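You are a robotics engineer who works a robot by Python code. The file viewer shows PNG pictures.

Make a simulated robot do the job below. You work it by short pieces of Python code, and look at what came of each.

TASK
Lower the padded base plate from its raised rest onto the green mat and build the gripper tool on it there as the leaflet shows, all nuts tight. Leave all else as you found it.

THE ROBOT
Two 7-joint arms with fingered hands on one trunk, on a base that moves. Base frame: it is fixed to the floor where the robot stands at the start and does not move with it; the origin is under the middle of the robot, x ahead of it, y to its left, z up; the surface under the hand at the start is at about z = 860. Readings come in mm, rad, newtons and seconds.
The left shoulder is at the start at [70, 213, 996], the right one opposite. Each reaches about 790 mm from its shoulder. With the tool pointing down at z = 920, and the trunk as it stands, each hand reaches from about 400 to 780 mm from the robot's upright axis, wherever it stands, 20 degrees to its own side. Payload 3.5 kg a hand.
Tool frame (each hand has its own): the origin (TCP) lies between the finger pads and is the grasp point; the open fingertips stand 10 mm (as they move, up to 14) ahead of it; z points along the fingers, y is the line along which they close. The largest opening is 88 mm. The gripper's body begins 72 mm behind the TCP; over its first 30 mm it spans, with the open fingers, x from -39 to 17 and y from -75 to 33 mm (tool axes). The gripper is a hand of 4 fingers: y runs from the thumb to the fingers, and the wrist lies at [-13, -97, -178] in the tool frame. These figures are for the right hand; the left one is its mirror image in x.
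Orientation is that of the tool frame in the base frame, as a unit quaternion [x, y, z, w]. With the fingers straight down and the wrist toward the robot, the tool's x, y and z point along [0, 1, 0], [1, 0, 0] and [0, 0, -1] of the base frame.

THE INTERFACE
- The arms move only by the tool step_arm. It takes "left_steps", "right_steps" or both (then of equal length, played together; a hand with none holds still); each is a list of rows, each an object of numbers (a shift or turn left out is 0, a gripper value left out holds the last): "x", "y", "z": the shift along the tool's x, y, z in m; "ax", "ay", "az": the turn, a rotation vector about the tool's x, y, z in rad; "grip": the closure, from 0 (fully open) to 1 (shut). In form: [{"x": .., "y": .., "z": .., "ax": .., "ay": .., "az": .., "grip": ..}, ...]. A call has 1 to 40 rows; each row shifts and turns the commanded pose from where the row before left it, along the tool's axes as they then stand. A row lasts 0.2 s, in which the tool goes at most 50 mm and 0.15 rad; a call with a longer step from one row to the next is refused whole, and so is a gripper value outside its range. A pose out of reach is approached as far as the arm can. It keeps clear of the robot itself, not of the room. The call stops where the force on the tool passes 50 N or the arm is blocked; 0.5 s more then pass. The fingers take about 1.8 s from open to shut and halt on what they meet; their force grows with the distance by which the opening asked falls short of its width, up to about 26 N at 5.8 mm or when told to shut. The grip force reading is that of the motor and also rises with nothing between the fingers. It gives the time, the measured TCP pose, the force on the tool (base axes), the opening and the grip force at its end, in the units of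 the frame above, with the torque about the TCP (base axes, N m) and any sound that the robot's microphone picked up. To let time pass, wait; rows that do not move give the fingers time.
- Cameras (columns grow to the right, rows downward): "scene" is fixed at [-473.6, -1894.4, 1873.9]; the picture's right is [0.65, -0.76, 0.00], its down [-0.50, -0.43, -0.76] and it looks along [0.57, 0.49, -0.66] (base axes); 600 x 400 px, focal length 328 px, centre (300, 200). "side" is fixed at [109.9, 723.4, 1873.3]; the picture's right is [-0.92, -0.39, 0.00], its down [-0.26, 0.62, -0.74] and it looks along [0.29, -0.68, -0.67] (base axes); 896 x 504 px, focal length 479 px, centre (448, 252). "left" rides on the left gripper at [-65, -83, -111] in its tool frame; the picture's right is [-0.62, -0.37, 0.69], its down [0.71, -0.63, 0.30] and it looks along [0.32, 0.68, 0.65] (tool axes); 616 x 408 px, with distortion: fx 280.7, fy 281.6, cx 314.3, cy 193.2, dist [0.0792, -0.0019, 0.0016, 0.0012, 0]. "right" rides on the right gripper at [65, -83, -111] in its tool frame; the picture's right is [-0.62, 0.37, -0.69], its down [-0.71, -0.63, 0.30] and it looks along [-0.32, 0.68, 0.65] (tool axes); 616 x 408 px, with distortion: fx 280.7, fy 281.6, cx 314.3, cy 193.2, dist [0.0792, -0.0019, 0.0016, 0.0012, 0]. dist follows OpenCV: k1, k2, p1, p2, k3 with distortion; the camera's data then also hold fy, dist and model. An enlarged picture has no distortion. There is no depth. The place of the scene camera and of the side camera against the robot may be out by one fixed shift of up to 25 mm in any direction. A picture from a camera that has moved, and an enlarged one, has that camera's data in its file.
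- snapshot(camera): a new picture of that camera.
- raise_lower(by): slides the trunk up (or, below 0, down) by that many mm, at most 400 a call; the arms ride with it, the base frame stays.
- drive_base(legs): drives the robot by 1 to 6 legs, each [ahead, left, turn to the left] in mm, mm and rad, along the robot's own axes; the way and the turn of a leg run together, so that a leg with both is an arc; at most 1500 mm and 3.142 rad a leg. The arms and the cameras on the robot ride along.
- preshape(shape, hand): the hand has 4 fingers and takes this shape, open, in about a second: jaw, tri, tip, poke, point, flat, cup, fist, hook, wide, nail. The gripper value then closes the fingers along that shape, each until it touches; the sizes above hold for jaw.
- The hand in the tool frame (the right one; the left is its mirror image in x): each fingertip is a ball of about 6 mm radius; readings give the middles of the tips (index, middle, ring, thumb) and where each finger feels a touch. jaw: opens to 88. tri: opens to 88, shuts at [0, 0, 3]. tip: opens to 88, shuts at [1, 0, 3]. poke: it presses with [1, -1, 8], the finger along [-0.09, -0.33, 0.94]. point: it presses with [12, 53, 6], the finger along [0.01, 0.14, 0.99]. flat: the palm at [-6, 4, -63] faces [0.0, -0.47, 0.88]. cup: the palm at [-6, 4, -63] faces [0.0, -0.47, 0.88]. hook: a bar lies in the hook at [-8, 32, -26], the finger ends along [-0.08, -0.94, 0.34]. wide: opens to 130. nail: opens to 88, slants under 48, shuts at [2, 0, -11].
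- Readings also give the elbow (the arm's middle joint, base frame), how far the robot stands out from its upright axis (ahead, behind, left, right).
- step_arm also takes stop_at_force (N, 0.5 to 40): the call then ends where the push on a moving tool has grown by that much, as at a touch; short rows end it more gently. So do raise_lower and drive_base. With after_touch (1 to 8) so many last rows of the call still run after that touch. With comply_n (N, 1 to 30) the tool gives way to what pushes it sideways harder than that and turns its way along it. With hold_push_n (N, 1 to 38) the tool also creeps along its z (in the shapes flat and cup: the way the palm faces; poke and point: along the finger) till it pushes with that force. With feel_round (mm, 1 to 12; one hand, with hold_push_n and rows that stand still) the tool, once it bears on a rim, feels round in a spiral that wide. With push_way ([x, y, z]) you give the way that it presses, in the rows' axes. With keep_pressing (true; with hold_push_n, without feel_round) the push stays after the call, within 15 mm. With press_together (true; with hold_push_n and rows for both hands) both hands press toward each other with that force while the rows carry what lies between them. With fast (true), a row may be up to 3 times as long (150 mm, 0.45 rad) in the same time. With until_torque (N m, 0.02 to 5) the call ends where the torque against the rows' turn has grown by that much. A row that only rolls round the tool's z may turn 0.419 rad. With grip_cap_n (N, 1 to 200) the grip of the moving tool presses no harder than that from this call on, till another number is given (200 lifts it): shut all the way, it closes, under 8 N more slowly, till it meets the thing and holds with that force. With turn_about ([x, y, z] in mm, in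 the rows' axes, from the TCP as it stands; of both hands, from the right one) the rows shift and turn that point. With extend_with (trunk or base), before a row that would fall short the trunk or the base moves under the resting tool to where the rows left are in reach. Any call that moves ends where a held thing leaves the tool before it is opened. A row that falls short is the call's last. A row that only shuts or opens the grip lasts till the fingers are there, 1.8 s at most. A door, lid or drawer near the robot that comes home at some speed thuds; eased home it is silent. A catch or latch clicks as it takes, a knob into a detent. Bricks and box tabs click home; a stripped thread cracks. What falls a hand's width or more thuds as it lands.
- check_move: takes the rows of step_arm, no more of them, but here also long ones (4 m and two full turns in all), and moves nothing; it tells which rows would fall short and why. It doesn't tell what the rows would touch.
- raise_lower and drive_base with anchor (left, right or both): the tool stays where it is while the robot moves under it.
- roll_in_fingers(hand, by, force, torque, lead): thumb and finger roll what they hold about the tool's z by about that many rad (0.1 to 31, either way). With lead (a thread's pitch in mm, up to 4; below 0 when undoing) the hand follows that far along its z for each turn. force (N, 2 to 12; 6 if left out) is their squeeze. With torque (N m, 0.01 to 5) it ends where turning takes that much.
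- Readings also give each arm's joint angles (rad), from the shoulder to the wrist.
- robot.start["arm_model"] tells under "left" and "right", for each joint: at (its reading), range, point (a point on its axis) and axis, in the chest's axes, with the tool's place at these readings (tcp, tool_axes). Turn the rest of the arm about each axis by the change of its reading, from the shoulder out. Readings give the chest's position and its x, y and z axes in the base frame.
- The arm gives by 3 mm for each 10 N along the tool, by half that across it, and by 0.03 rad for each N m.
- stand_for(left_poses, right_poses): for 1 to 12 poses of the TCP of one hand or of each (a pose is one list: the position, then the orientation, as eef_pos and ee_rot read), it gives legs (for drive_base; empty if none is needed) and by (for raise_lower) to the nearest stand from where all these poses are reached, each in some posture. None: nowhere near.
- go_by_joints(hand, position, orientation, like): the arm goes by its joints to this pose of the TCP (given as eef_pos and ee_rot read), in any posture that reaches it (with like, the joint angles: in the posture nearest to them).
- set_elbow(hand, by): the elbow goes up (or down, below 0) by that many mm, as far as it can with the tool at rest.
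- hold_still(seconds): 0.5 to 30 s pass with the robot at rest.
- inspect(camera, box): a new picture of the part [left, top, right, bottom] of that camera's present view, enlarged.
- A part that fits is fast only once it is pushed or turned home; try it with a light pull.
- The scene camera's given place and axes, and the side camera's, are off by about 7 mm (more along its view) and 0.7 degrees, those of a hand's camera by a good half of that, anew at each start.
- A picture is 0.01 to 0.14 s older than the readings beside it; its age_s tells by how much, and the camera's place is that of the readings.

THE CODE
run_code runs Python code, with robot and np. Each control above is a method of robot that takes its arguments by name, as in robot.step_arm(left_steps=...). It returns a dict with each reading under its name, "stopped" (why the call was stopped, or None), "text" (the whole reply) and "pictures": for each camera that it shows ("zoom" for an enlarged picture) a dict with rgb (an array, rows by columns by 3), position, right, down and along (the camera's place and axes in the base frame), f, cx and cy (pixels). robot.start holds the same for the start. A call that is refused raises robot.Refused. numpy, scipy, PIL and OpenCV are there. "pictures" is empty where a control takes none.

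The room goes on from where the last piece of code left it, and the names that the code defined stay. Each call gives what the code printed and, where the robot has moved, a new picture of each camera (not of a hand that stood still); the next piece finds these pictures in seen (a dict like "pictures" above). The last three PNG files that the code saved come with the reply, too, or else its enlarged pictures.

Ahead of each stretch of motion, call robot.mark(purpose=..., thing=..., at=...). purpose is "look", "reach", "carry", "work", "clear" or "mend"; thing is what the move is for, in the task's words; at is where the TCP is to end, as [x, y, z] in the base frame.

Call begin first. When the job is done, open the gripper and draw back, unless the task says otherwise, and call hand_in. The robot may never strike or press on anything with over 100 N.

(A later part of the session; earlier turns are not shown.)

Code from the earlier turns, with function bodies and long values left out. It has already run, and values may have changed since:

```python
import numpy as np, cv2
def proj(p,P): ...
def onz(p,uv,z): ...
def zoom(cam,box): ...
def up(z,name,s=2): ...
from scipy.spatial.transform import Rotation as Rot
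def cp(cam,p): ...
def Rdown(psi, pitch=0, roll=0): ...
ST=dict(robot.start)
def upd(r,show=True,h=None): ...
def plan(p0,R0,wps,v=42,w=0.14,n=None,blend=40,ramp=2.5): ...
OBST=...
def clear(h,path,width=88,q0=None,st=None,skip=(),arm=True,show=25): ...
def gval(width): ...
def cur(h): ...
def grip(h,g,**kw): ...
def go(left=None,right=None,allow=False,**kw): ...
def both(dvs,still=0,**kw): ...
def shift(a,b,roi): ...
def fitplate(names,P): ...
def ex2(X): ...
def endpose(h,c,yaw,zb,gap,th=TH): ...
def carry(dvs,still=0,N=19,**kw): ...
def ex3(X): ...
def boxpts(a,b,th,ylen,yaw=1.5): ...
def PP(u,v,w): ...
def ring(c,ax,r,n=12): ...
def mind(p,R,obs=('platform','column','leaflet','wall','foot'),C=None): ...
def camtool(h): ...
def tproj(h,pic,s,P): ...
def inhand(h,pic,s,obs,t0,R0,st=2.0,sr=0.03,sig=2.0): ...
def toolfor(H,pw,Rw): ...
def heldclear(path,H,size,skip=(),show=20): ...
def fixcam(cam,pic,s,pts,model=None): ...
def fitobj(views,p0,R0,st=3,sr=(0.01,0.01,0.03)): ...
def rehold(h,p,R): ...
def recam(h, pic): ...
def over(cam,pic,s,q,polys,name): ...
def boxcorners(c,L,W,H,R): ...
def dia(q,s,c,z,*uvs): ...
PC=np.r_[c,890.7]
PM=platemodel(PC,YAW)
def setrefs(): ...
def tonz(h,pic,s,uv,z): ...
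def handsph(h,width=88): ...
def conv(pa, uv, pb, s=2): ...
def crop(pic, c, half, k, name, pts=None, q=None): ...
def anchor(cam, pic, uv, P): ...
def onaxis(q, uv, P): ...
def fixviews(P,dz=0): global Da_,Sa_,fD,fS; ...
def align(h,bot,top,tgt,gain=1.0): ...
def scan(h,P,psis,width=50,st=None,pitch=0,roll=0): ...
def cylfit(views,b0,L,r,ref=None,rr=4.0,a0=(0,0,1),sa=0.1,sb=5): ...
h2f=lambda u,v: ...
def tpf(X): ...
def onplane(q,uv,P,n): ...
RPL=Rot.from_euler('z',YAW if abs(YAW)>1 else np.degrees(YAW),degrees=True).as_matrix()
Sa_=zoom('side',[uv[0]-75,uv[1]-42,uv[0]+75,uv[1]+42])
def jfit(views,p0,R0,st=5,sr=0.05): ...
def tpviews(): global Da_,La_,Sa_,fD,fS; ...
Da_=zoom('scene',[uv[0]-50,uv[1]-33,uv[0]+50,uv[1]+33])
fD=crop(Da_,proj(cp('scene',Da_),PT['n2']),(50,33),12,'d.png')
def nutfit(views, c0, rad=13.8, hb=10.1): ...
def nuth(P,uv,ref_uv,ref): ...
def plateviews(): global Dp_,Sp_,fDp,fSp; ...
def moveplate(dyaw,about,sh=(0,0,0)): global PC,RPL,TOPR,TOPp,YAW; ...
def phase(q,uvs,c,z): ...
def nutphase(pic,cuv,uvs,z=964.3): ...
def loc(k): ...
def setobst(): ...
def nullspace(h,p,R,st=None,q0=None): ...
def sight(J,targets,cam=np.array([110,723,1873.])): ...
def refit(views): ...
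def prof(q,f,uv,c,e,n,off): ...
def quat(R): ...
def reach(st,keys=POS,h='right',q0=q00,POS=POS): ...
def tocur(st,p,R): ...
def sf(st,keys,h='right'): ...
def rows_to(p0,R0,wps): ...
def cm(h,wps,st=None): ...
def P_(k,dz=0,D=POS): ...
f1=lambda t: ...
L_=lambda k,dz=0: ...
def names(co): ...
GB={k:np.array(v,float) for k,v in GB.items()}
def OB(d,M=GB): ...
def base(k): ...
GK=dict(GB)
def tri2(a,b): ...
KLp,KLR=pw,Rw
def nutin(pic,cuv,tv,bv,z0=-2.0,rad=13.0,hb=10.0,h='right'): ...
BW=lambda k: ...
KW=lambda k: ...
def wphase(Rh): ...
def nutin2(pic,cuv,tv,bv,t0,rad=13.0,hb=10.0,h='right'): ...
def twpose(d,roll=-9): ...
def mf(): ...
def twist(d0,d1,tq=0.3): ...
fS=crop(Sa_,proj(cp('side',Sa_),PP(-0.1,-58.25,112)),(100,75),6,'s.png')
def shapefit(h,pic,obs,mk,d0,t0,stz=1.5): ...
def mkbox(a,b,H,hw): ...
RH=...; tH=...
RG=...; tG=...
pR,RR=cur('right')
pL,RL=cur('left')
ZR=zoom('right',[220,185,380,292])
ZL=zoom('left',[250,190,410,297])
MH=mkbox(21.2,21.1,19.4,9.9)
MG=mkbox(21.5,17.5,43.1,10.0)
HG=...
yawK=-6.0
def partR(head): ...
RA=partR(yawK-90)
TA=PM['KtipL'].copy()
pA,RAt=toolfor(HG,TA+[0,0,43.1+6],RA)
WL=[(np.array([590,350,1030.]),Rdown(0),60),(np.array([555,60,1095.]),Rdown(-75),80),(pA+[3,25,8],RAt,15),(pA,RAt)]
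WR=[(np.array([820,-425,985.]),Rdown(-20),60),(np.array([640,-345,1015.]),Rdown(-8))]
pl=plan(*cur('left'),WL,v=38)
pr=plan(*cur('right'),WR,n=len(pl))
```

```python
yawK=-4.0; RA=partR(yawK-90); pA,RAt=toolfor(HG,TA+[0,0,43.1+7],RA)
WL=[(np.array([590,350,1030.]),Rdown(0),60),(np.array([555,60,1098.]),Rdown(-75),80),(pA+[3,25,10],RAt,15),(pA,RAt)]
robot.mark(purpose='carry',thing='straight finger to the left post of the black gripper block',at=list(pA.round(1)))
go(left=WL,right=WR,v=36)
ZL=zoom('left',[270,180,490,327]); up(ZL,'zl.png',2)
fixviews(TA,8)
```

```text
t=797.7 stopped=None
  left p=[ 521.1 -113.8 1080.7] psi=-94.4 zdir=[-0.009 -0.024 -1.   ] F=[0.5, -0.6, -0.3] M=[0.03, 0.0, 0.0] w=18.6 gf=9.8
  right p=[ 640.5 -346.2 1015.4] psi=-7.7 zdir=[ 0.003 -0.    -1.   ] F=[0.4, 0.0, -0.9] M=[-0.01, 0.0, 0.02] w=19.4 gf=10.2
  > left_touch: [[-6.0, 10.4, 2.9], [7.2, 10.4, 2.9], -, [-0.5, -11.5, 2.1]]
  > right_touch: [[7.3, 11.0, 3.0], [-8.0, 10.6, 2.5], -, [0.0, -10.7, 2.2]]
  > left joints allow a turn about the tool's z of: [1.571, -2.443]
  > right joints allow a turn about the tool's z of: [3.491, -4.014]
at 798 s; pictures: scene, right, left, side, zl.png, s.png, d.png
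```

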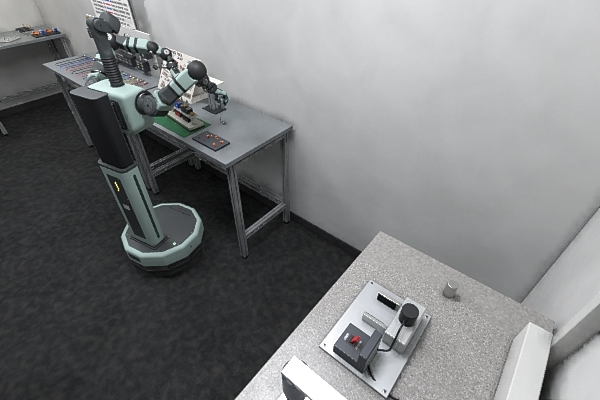

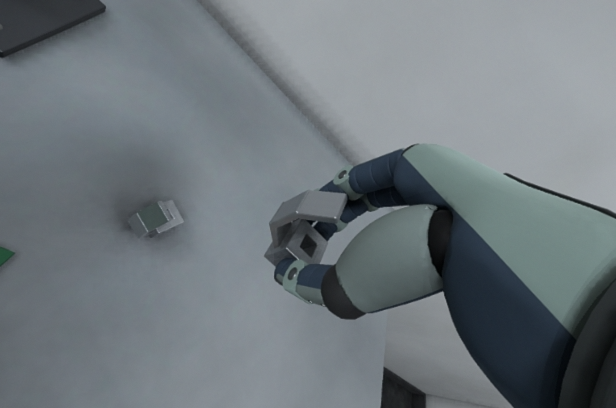

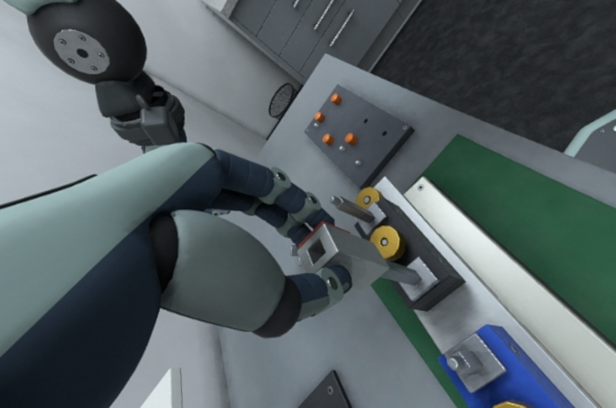

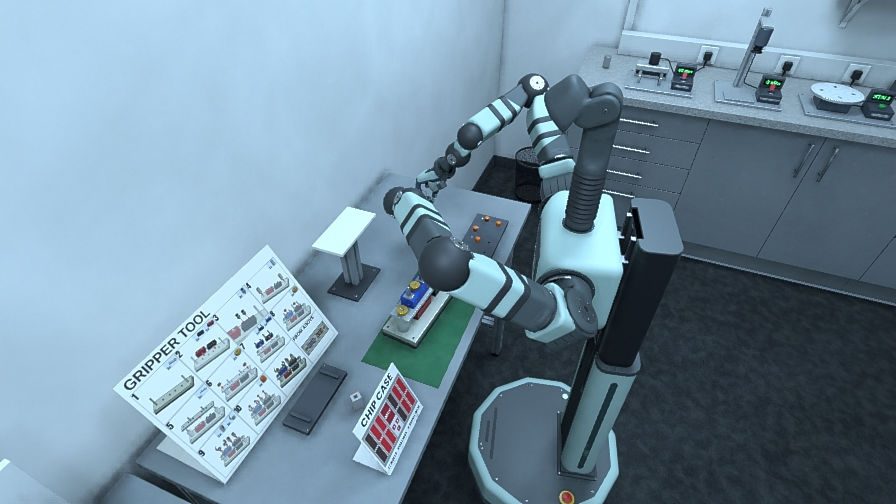

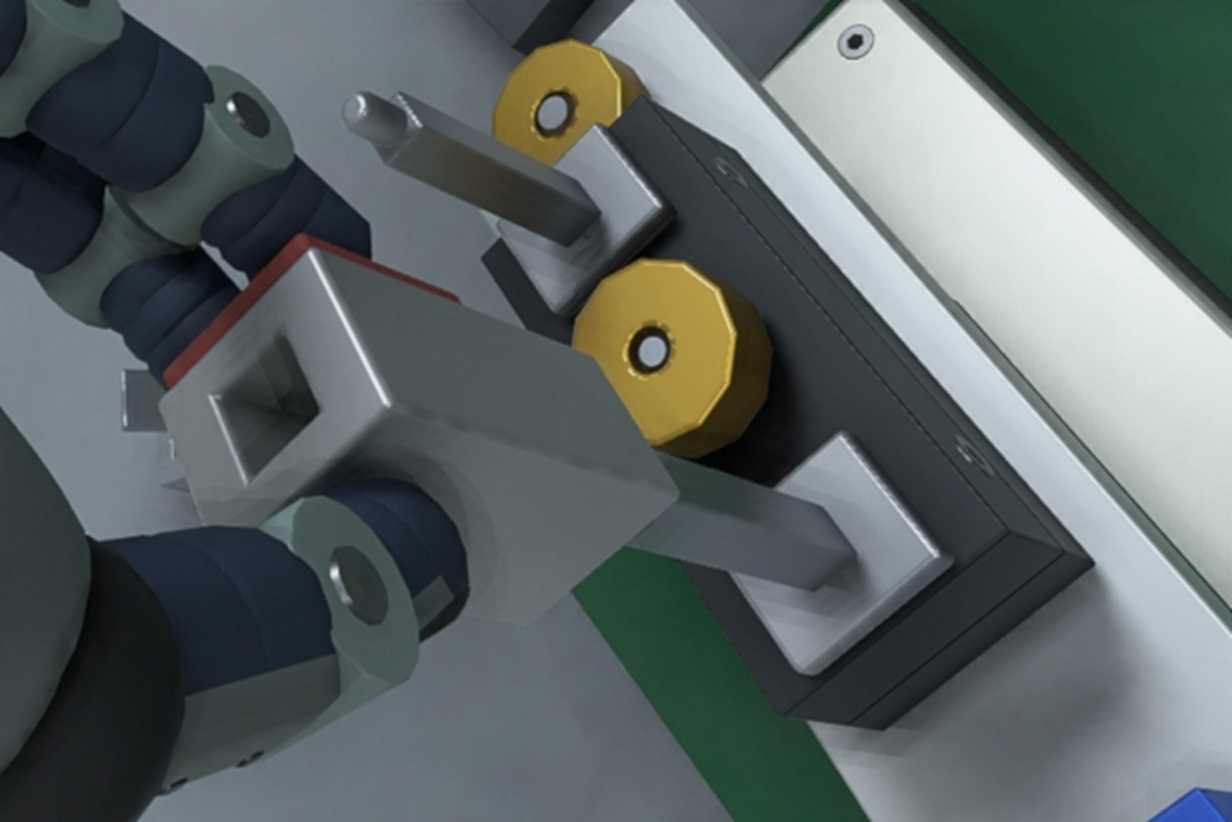

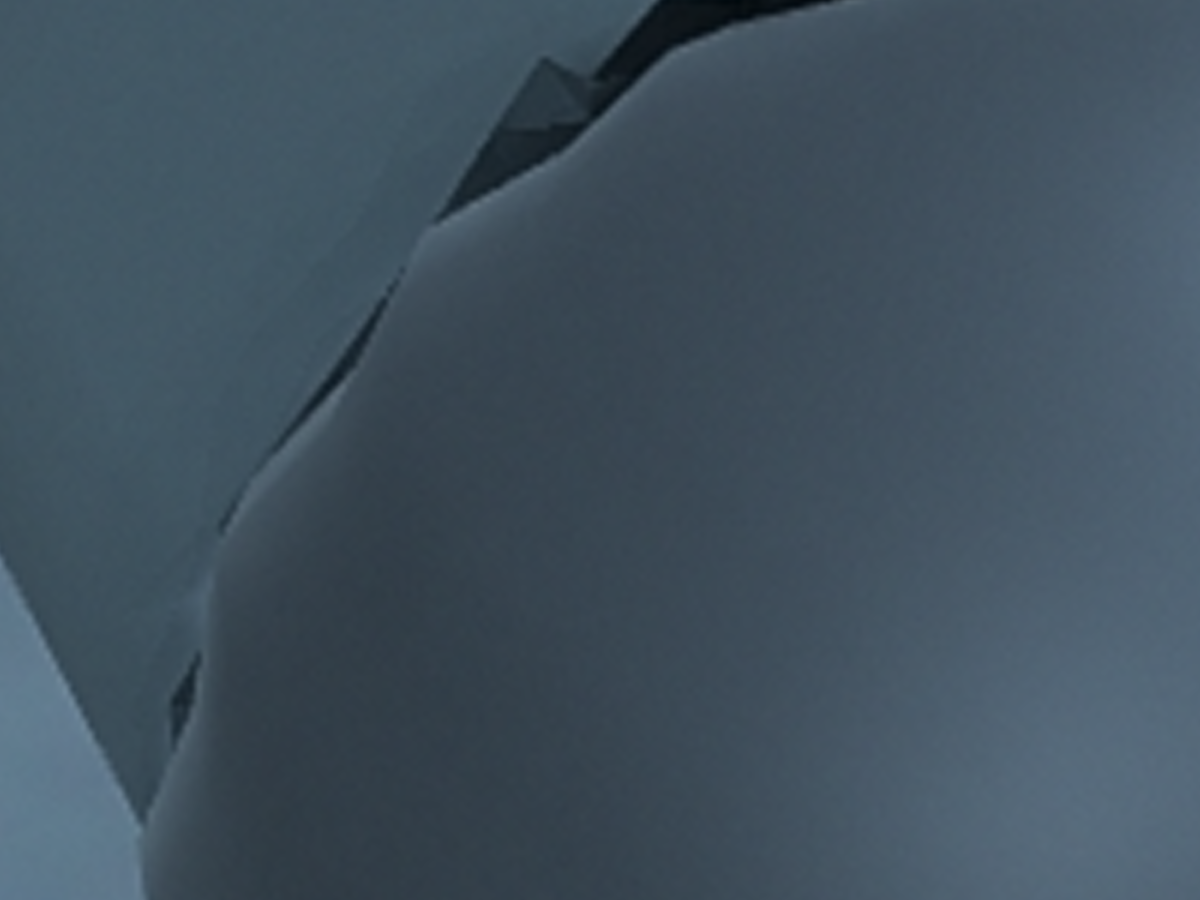

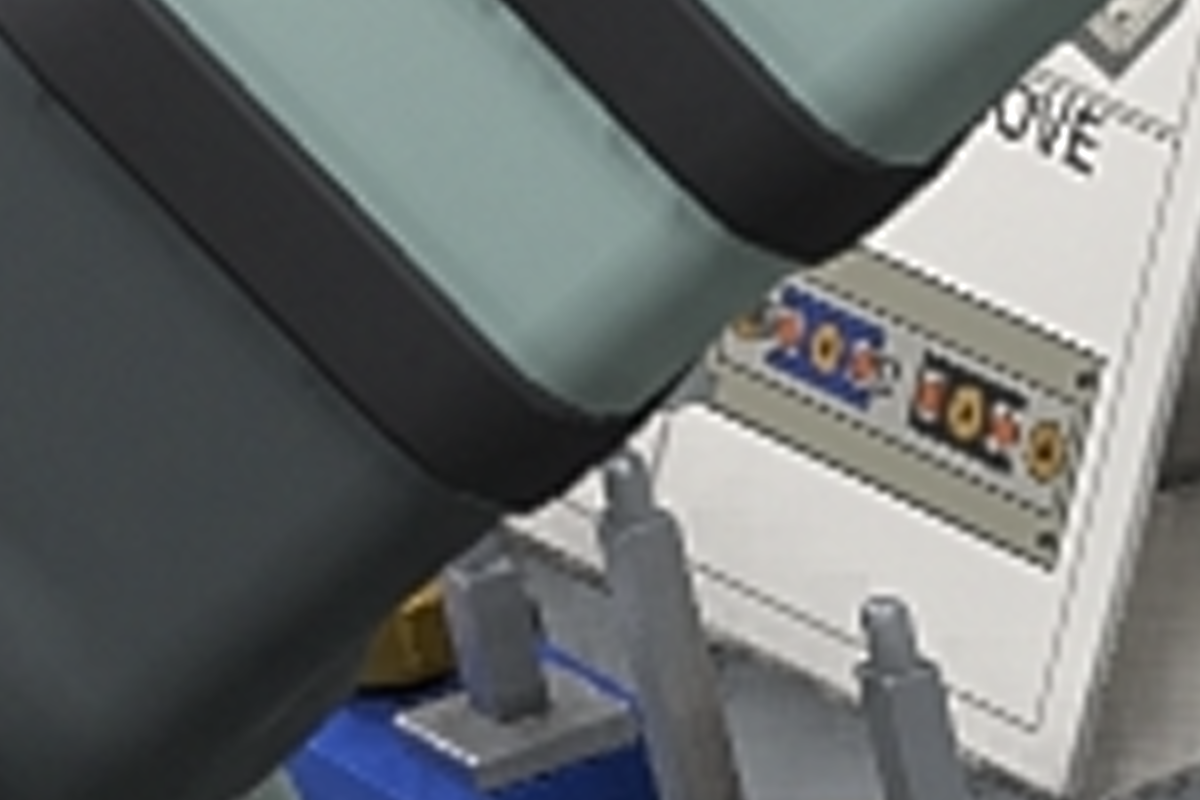

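```python
GK['nut']=np.array([0,0,13.5]); GB['nut']=np.array([0,0,13.5])
p,R=cur('left'); KR0=Rot.from_euler('z',yawK,degrees=True).as_matrix()
tK,RK=inhand('left',ZL,2,OB({'tNL':(1007,531),'tNR':(645,96),'tFL':(781,716),'tFR':(481,258),'bNL':(1096,565),'bFL':(882,731),'bNR':(738,150),'scrL':(972,455),'tipR':(355,110),'nut':(649,347)},GK),R.T@(KLp-p),R.T@KR0,st=3,sr=0.015,sig=1.5)
HG=inhand('left',ZL,2,OB({'tmp':(314,248),'tmm':(391,404),'tpp':(157,398),'bmp':(593,356),'bmm':(682,494),'bpm':(525,627),'hmp':(284,326),'hpp':(210,397),'hpm':(246,486),'hmm':(323,409)},MG),HG[0],HG[1],st=0.7,sr=0.03,sig=1.5)
def relrep(H,tB,RB,key,model,Hh):
    # part's hole (bottom, top) relative to the post tip, in the block's axes
    tip=tB+RB@model[key]; b=H[0]+H[1]@[0,0,Hh]
    Rr=RB.T@H[1]
    print('bottom',(RB.T@(b-tip)).round(2),'top',(RB.T@(H[0]-tip)).round(2),'part y heading',np.degrees(np.arctan2(Rr[1,1],Rr[0,1])).round(2),'axis',(-Rr[:,2]).round(3))
relrep(HG,tK,RK,'tipL',GK,43.1)
print('block by EST',(p+R@tK-KLp).round(1),np.degrees(Rot.from_matrix(R@RK).as_rotvec()).round(2))
# scene check: overlay
qs=anchor('scene',Da_,fD(624,458),PM['KtipL'])
Rb=KR0; w=lambda k: PM['KtipL']+Rb@(RK.T@(HG[0]+HG[1]@MG[k]-tK-RK@GK['tipL']))
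_=crop(Da_,proj(cp('scene',Da_),TA+[0,0,8]),(37,25),16,'d.png',[w(k) for k in('bmp','bmm','bpm','bpp')]+[PM['KtipL'],PM['KtipR']],qs)
```

```text
inhand t [  0.3  27.9 100.8] rot [ 0.5 -0.3 -0. ] res px [ 0. -1. -2. -2. -3. -0.  1.  0.  1. -2.  0.  0.  0.  0. -0.  1. -0. -1.
  3.  5.]
inhand t [-0.2 -1.8 -6.9] rot [ 0.8 -0.3  1.8] res px [-3. -2. -1.  0.  1.  4.  1.  1. -1.  2. -0. -1. -1. -5.  0. -3.  1.  1.
  2.  3.]
bottom [0.17 2.48 7.05] top [ 0.12  2.26 50.15] part y heading -91.86 axis [-0.001 -0.005  1.   ]
block by EST [ 0.1 -1.7 -0.1] [ 0.5   0.26 -3.98]
at 798 s; pictures: d.png
```

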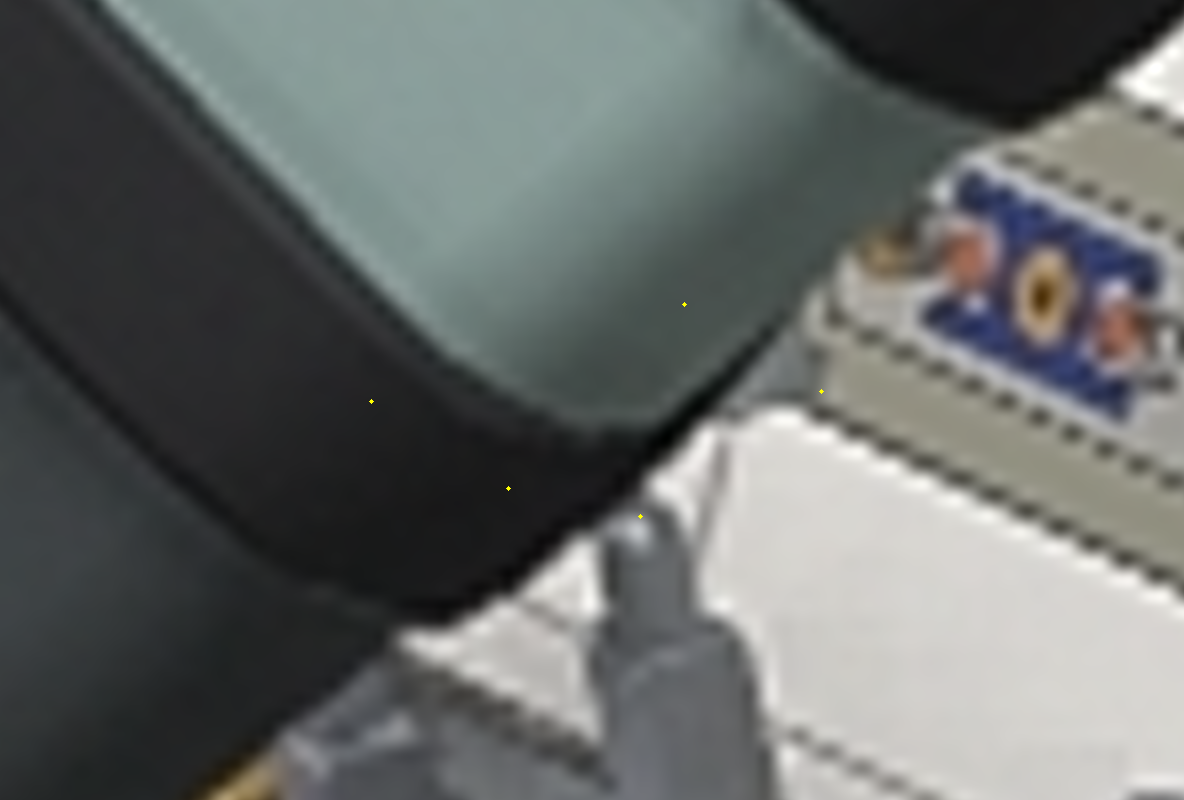

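```python
def lineup(h,H,tB,RB,key,model,head,Hh,gain=1.0):
    # returns f(d): tool pose with the part's bottom centre d mm above the post tip, upright, heading head in block axes
    p,R=cur(h); tipw=p+R@(tB+RB@model[key]); Bw=R@RB; yw=np.degrees(np.arctan2(Bw[1,0],Bw[0,0]))
    Rp=Rdown(yw+head)
    return lambda d,du=0,dv=0: toolfor(H,tipw+Rot.from_euler('z',yw,degrees=True).apply([du,dv,d+Hh]),Rp)
FA=lineup('left',HG,tK,RK,'tipL',GK,-90.4,43.1)
print(FA(0)[0]-cur('left')[0])
go(left=[FA(3.5)],v=3)
r=go(left=[FA(-14)],v=2.5,stop_at_force=2.5,allow=True)
ZL=zoom('left',[270,180,490,327]); up(ZL,'zl.png',2)
fixviews(TA,0); up(ZL,'zl.png',2)
```

```text
[-0.4166722  -1.89400942 -7.0371178 ]
t=798.8 stopped=None
  left p=[ 520.7 -115.  1077.6] psi=-93.1 zdir=[-0.009 -0.032 -0.999] F=[0.7, 0.1, -0.1] M=[-0.01, 0.03, 0.02] w=17.4 gf=9.5
  > left_touch: [[-6.8, 10.1, 3.0], [6.6, 9.8, 3.6], -, [-0.3, -11.3, 2.5]]
  > right_touch: [[6.2, 11.7, 3.4], [-6.7, 10.9, 3.0], -, [-0.1, -11.1, 2.3]]
  > left joints allow a turn about the tool's z of: [1.571, -2.269]
t=800.8 stopped=None
  left p=[ 519.5 -116.5 1058.4] psi=-93.1 zdir=[-0.009 -0.032 -0.999] F=[0.2, 0.0, 0.6] M=[-0.04, -0.02, 0.01] w=13.2 gf=9.9
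  > left_touch: [[-6.7, 10.2, 2.9], [5.2, 10.4, 6.4], -, [0.0, -11.1, 1.7]]
  > right_touch: [[6.7, 9.1, 3.3], [-8.0, 9.0, 3.0], -, [0.1, -12.9, 1.8]]
  > left joints allow a turn about the tool's z of: [1.571, -2.269]
at 801 s; pictures: scene, left, side, s.png, d.png, zl.png
```

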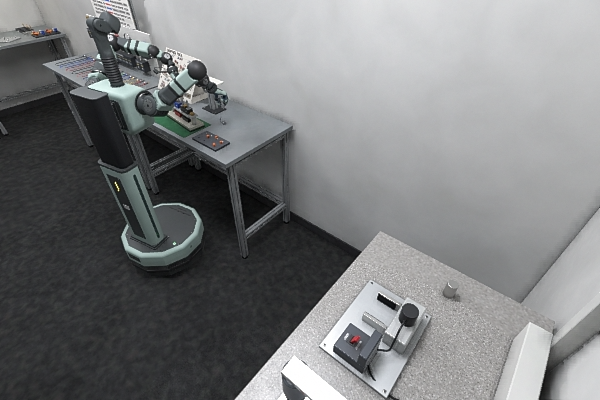

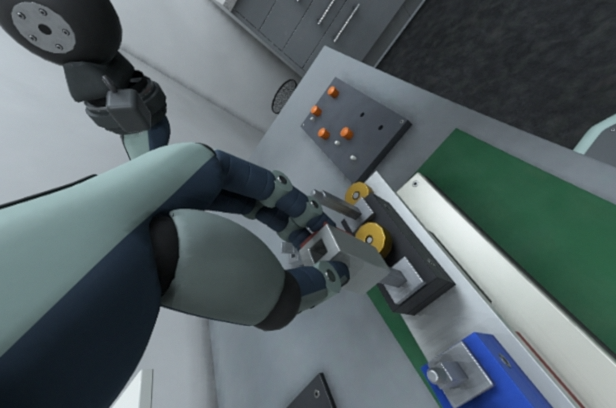

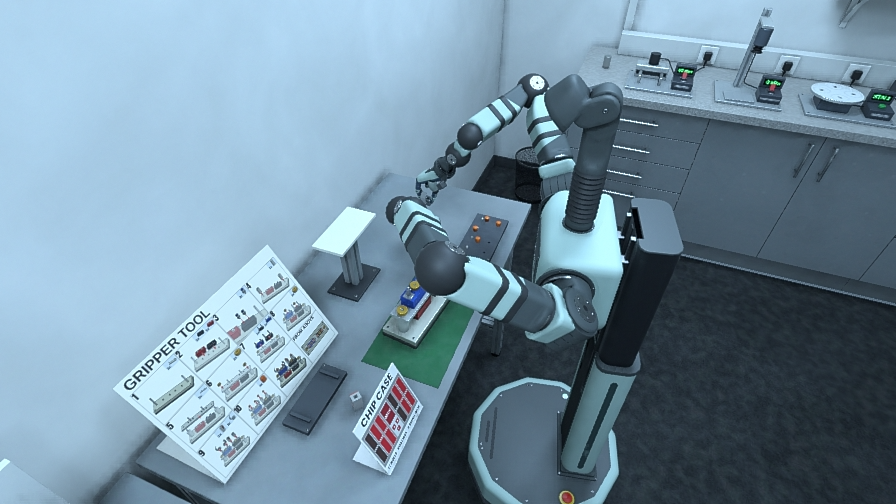

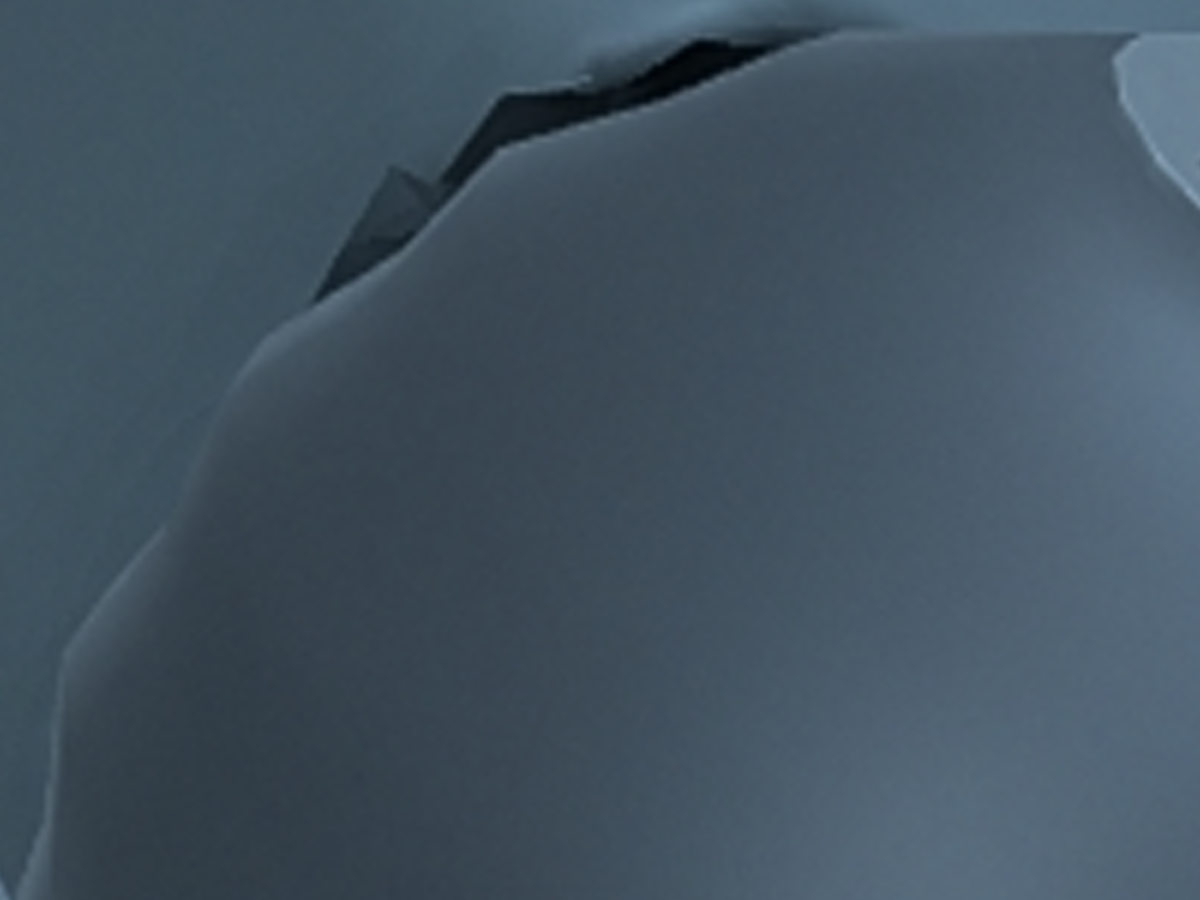

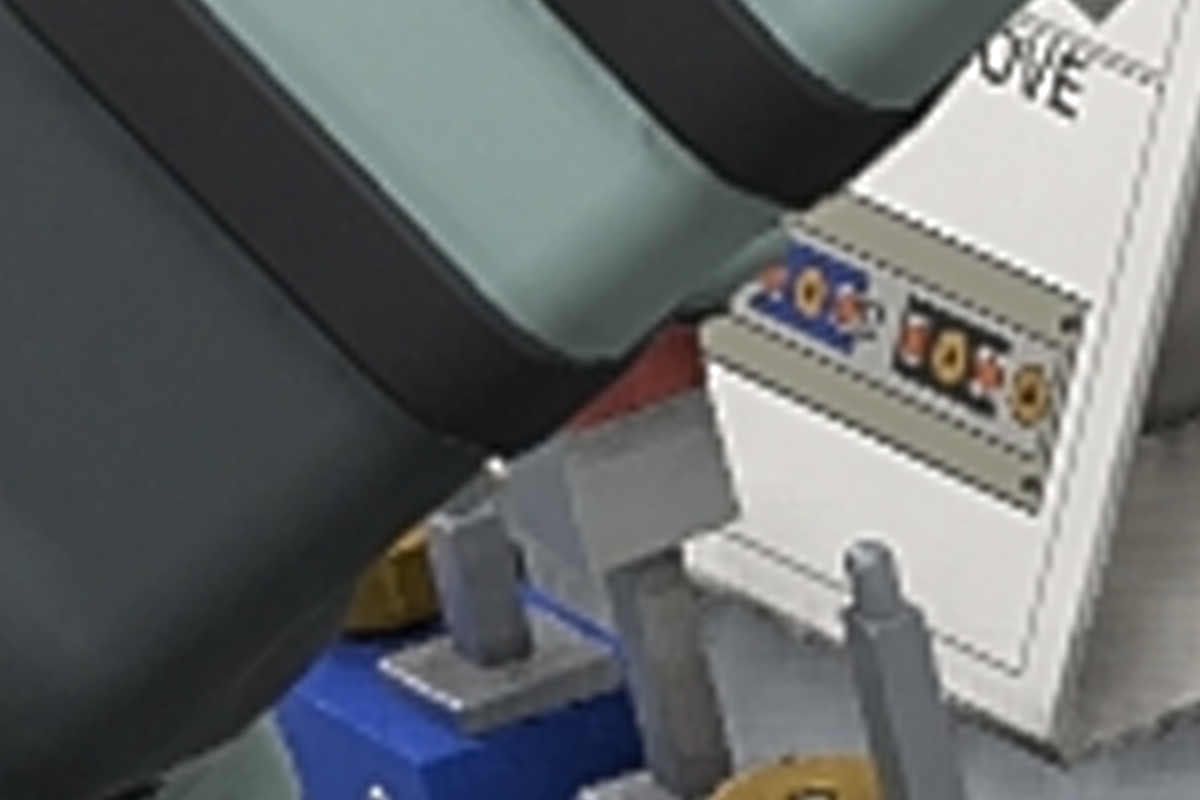

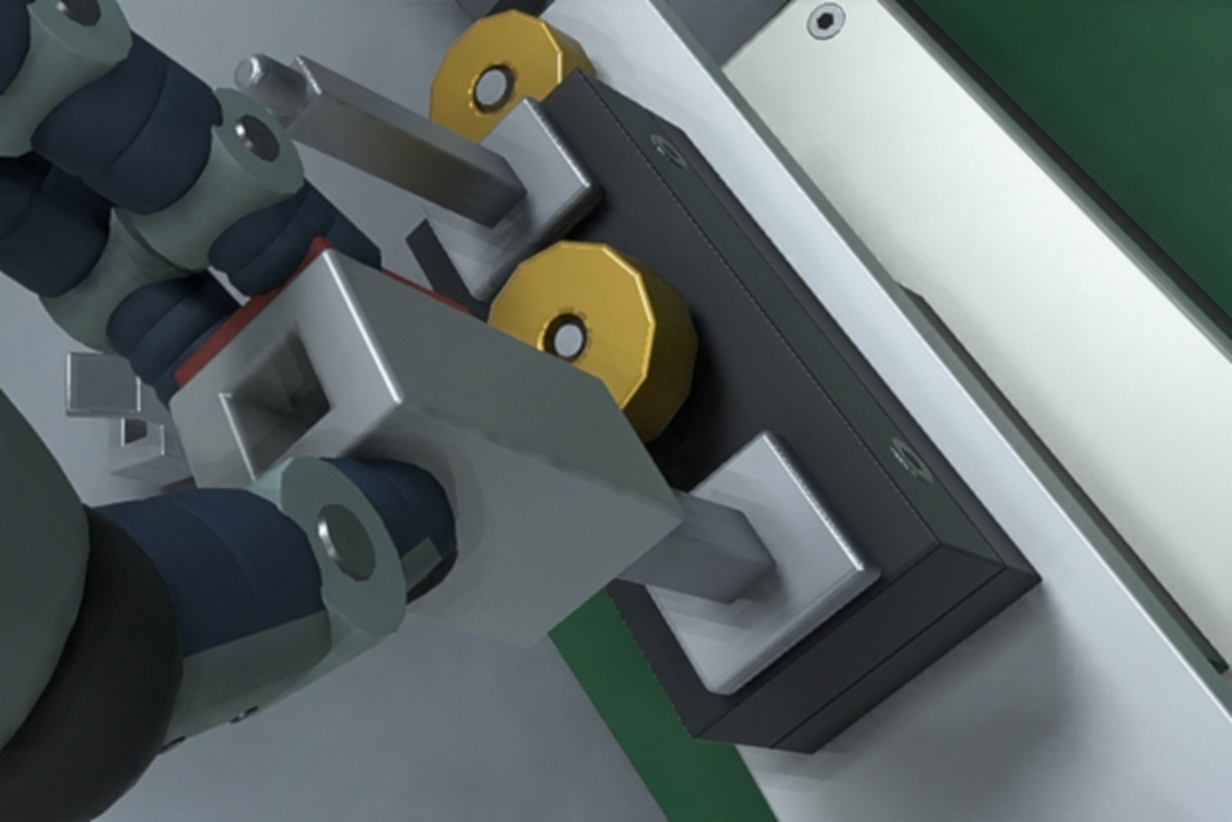

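```python
p,R=cur('left')
tK,RK=inhand('left',ZL,2,OB({'tNL':(939,543),'tNR':(578,68),'tFL':(693,738),'tFR':(406,238),'bNL':(1044,579),'bFL':(811,754),'bNR':(684,130),'scrL':(912,459),'tipR':(248,74),'nut':(565,338)},GK),R.T@(KLp+[0.1,-1.7,0]-p),R.T@KR0,st=3,sr=0.015,sig=1.5)
HG=inhand('left',ZL,2,OB({'tmp':(327,249),'tmm':(402,402),'tpp':(168,400),'bmp':(600,378),'bmm':(686,520),'bpm':(529,648),'hmp':(297,326),'hpp':(220,393),'hmm':(336,407)},MG),HG[0],HG[1],st=1,sr=0.06,sig=1.5)
relrep(HG,tK,RK,'tipL',GK,43.1)
print(ST['left_fingertips'],ST['right_fingertips'],ST['right_grip_width'])
ZR=zoom('right',[220,185,380,292]); up(ZR,'zr.png',2)
```

```text
inhand t [ 1.2 24.8 78.8] rot [ 0.2 -0.  -0.4] res px [ 0. -1. -1. -2. -2. -0.  0.  1.  0. -1.  1.  0.  0. -1. -2.  1. -0. -1.
  4.  3.]
inhand t [-0.5 -1.8 -5.8] rot [ 2.3  2.1 -0.4] res px [-0. -1. -1. -0.  0.  2.  2.  2.  0. -2. -2. -0. -0. -5.  1.  1.  0.  3.]
bottom [ -0.25   0.62 -16.06] top [-1.87 -0.97 26.98] part y heading -90.21 axis [-0.037 -0.037  0.999]
[[-6.8, 9.7, 1.8], [8.1, 10.3, 3.1], [20.6, -3.8, -54.2], [-0.1, -11.8, 1.8]] [[7.1, 13.0, 3.8], [-6.6, 12.7, 2.7], [-22.2, -3.9, -56.4], [-0.4, -14.7, 1.6]] 17.9
at 801 s; pictures: zr.png
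```

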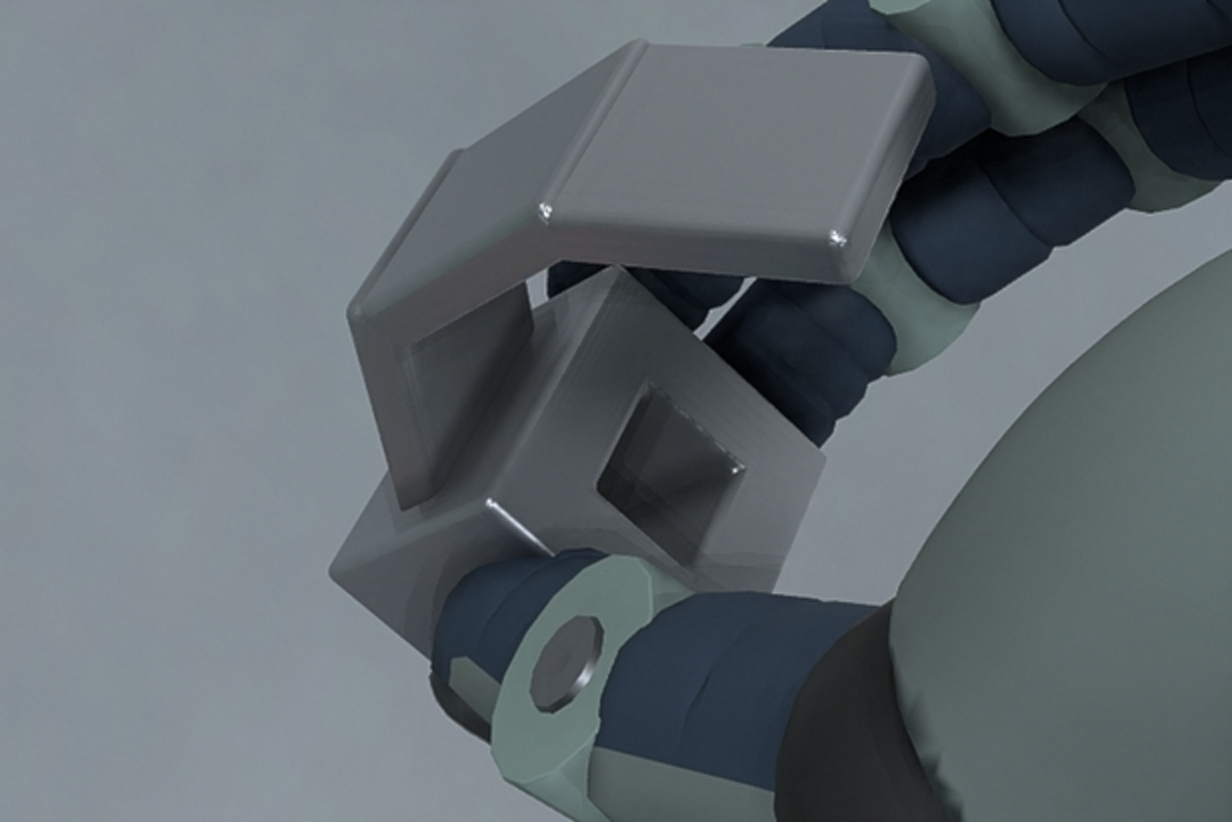

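```python
p,R=cur('left'); d=KR0@np.array([1.5,0.8,0])
r=go(left=[(p+d+[0,0,-5],R,1),(p+d+[0,0,-39],R)],v=4,stop_at_force=3,allow=True)
ZL=zoom('left',[270,180,490,327])
fixviews(TA,-25); up(ZL,'zl.png',2)
```

```text
t=803.7 stopped=stopped in row 12 (left hand): the force on the tool changed by as much as was asked; the commanded pose now lies on the row's line, as far along as the tool got
  left p=[ 521.1 -114.4 1022.8] psi=-93.1 zdir=[-0.009 -0.032 -0.999] F=[-0.4, -1.3, -0.1] M=[-0.03, -0.02, -0.01] w=15.0 gf=10.3
  > left_touch: [[-6.3, 9.8, 1.9], [5.8, 9.9, 7.7], -, [-0.3, -11.3, 1.4]]
  > right_touch: [[7.5, 9.1, 3.3], [-7.4, 9.0, 3.4], -, [0.1, -13.4, 1.9]]
  > left joints allow a turn about the tool's z of: [1.571, -2.269]
  > stopped in row 12 (left hand): the force on the tool changed by as much as was asked; the commanded pose now lies on the row's line, as far along as the tool got
  est reset [-0.7 -0.2  2.9]
at 804 s; pictures: scene, left, side, s.png, d.png, zl.png
```

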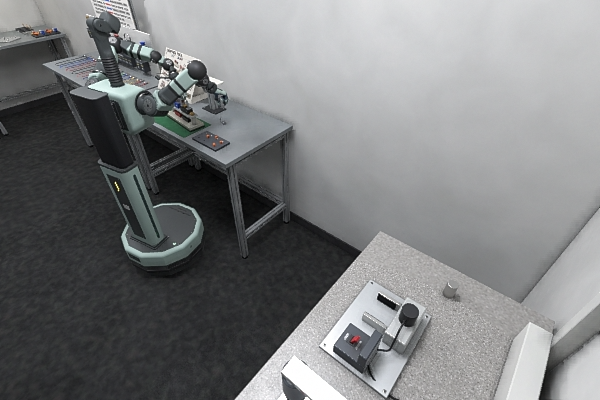

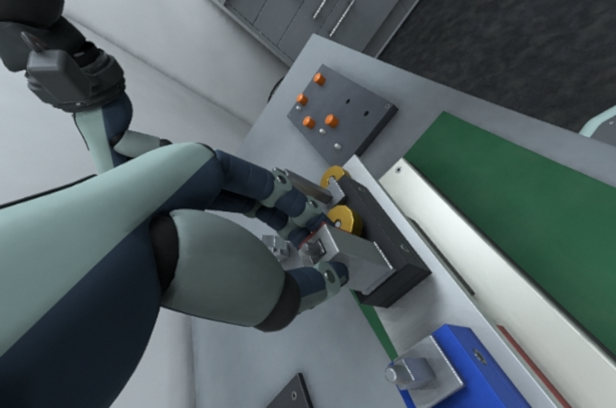

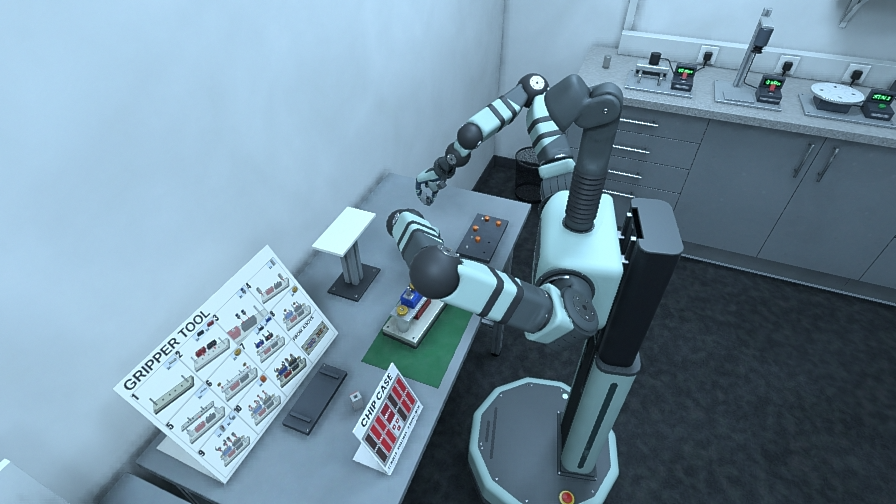

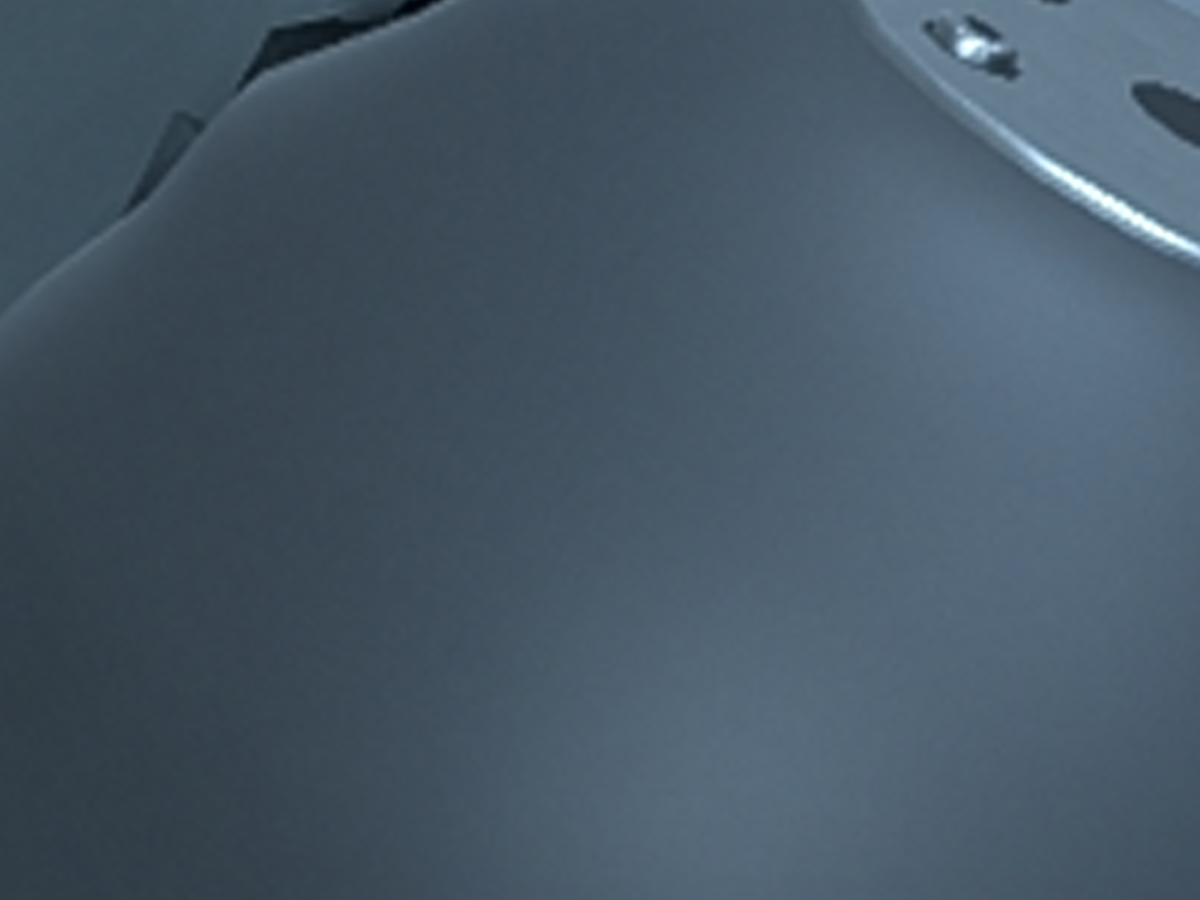

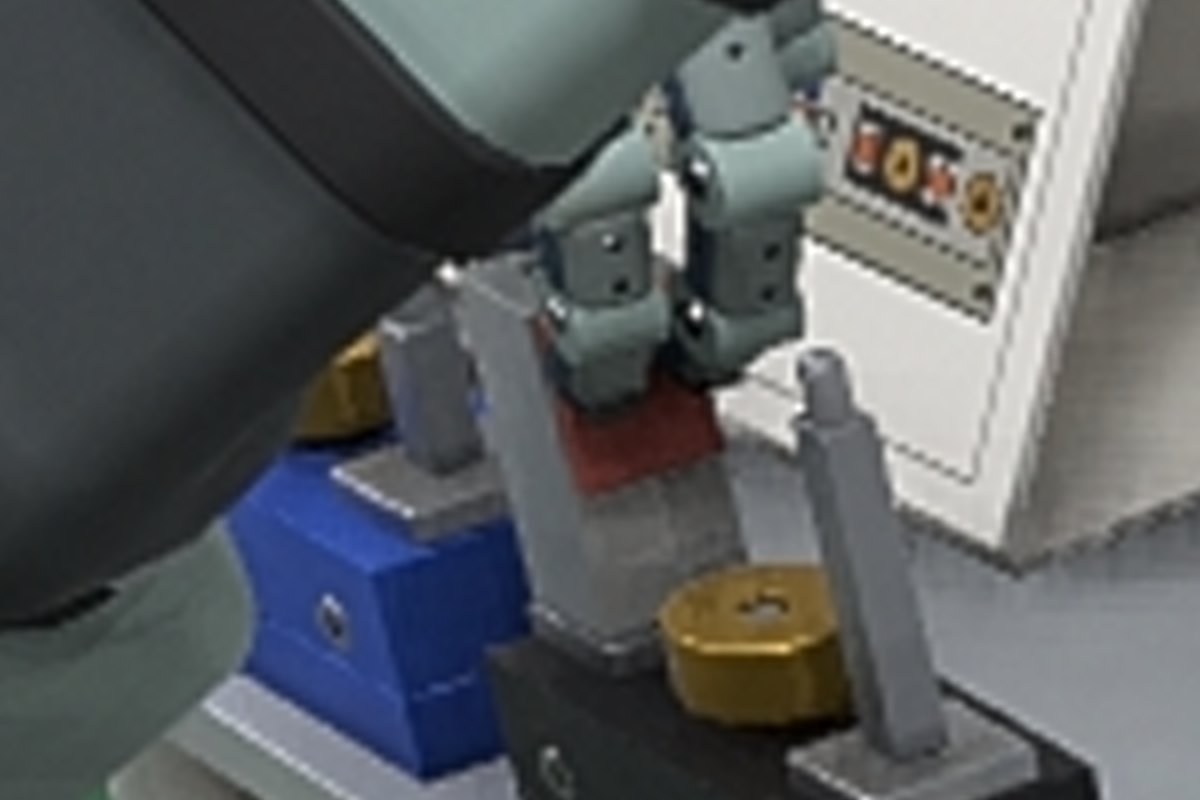

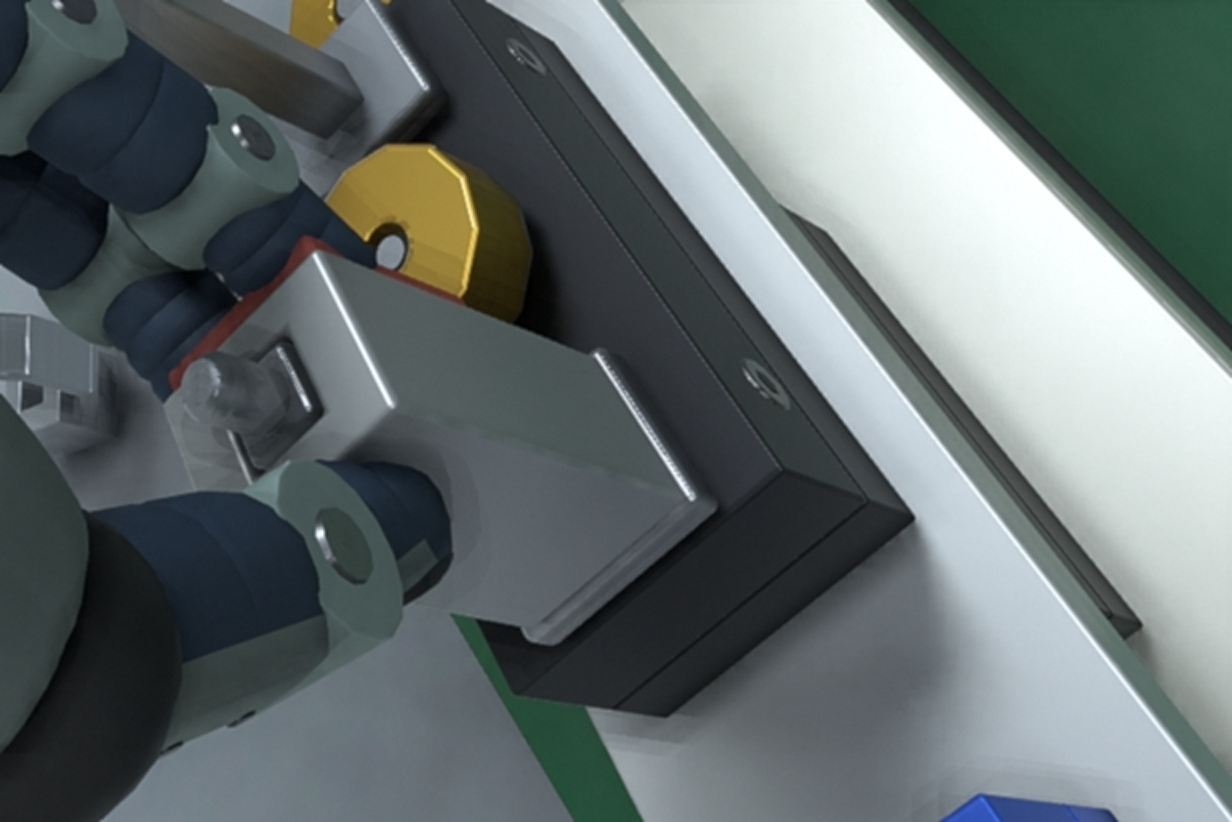

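```python
p,R=cur('left')
robot.mark(purpose='clear',thing='straight finger on the left post of the black gripper block',at=list((p+[0,0,50]).round()))
grip('left',gval(33))
ZR=zoom('right',[220,185,380,292]); up(ZR,'zr.png',2)
ZL=zoom('left',[270,180,490,327]); up(ZL,'zl.png',2)
```

```text
t=805.4 stopped=None
  left p=[ 521.2 -114.1 1022.9] psi=-93.2 zdir=[-0.007 -0.034 -0.999] F=[-0.4, -0.2, -0.3] M=[-0.02, 0.05, 0.0] w=31.9 gf=0.1
  > left_mean force: [0.14, -0.29, 0.09]
  > right_mean force: [-0.14, 0.09, -0.91]
  > right_touch: [[7.9, 8.7, 3.3], [-7.8, 8.4, 3.0], -, [-0.3, -13.3, 1.8]]
  > left joints allow a turn about the tool's z of: [1.571, -2.269]
  tips [[-8.0, 22.9, 4.4], [8.3, 21.9, 3.4], [20.6, -4.9, -46.9], [-0.1, -23.7, 3.3]]
at 805 s; pictures: scene, left, side, zr.png, zl.png
```

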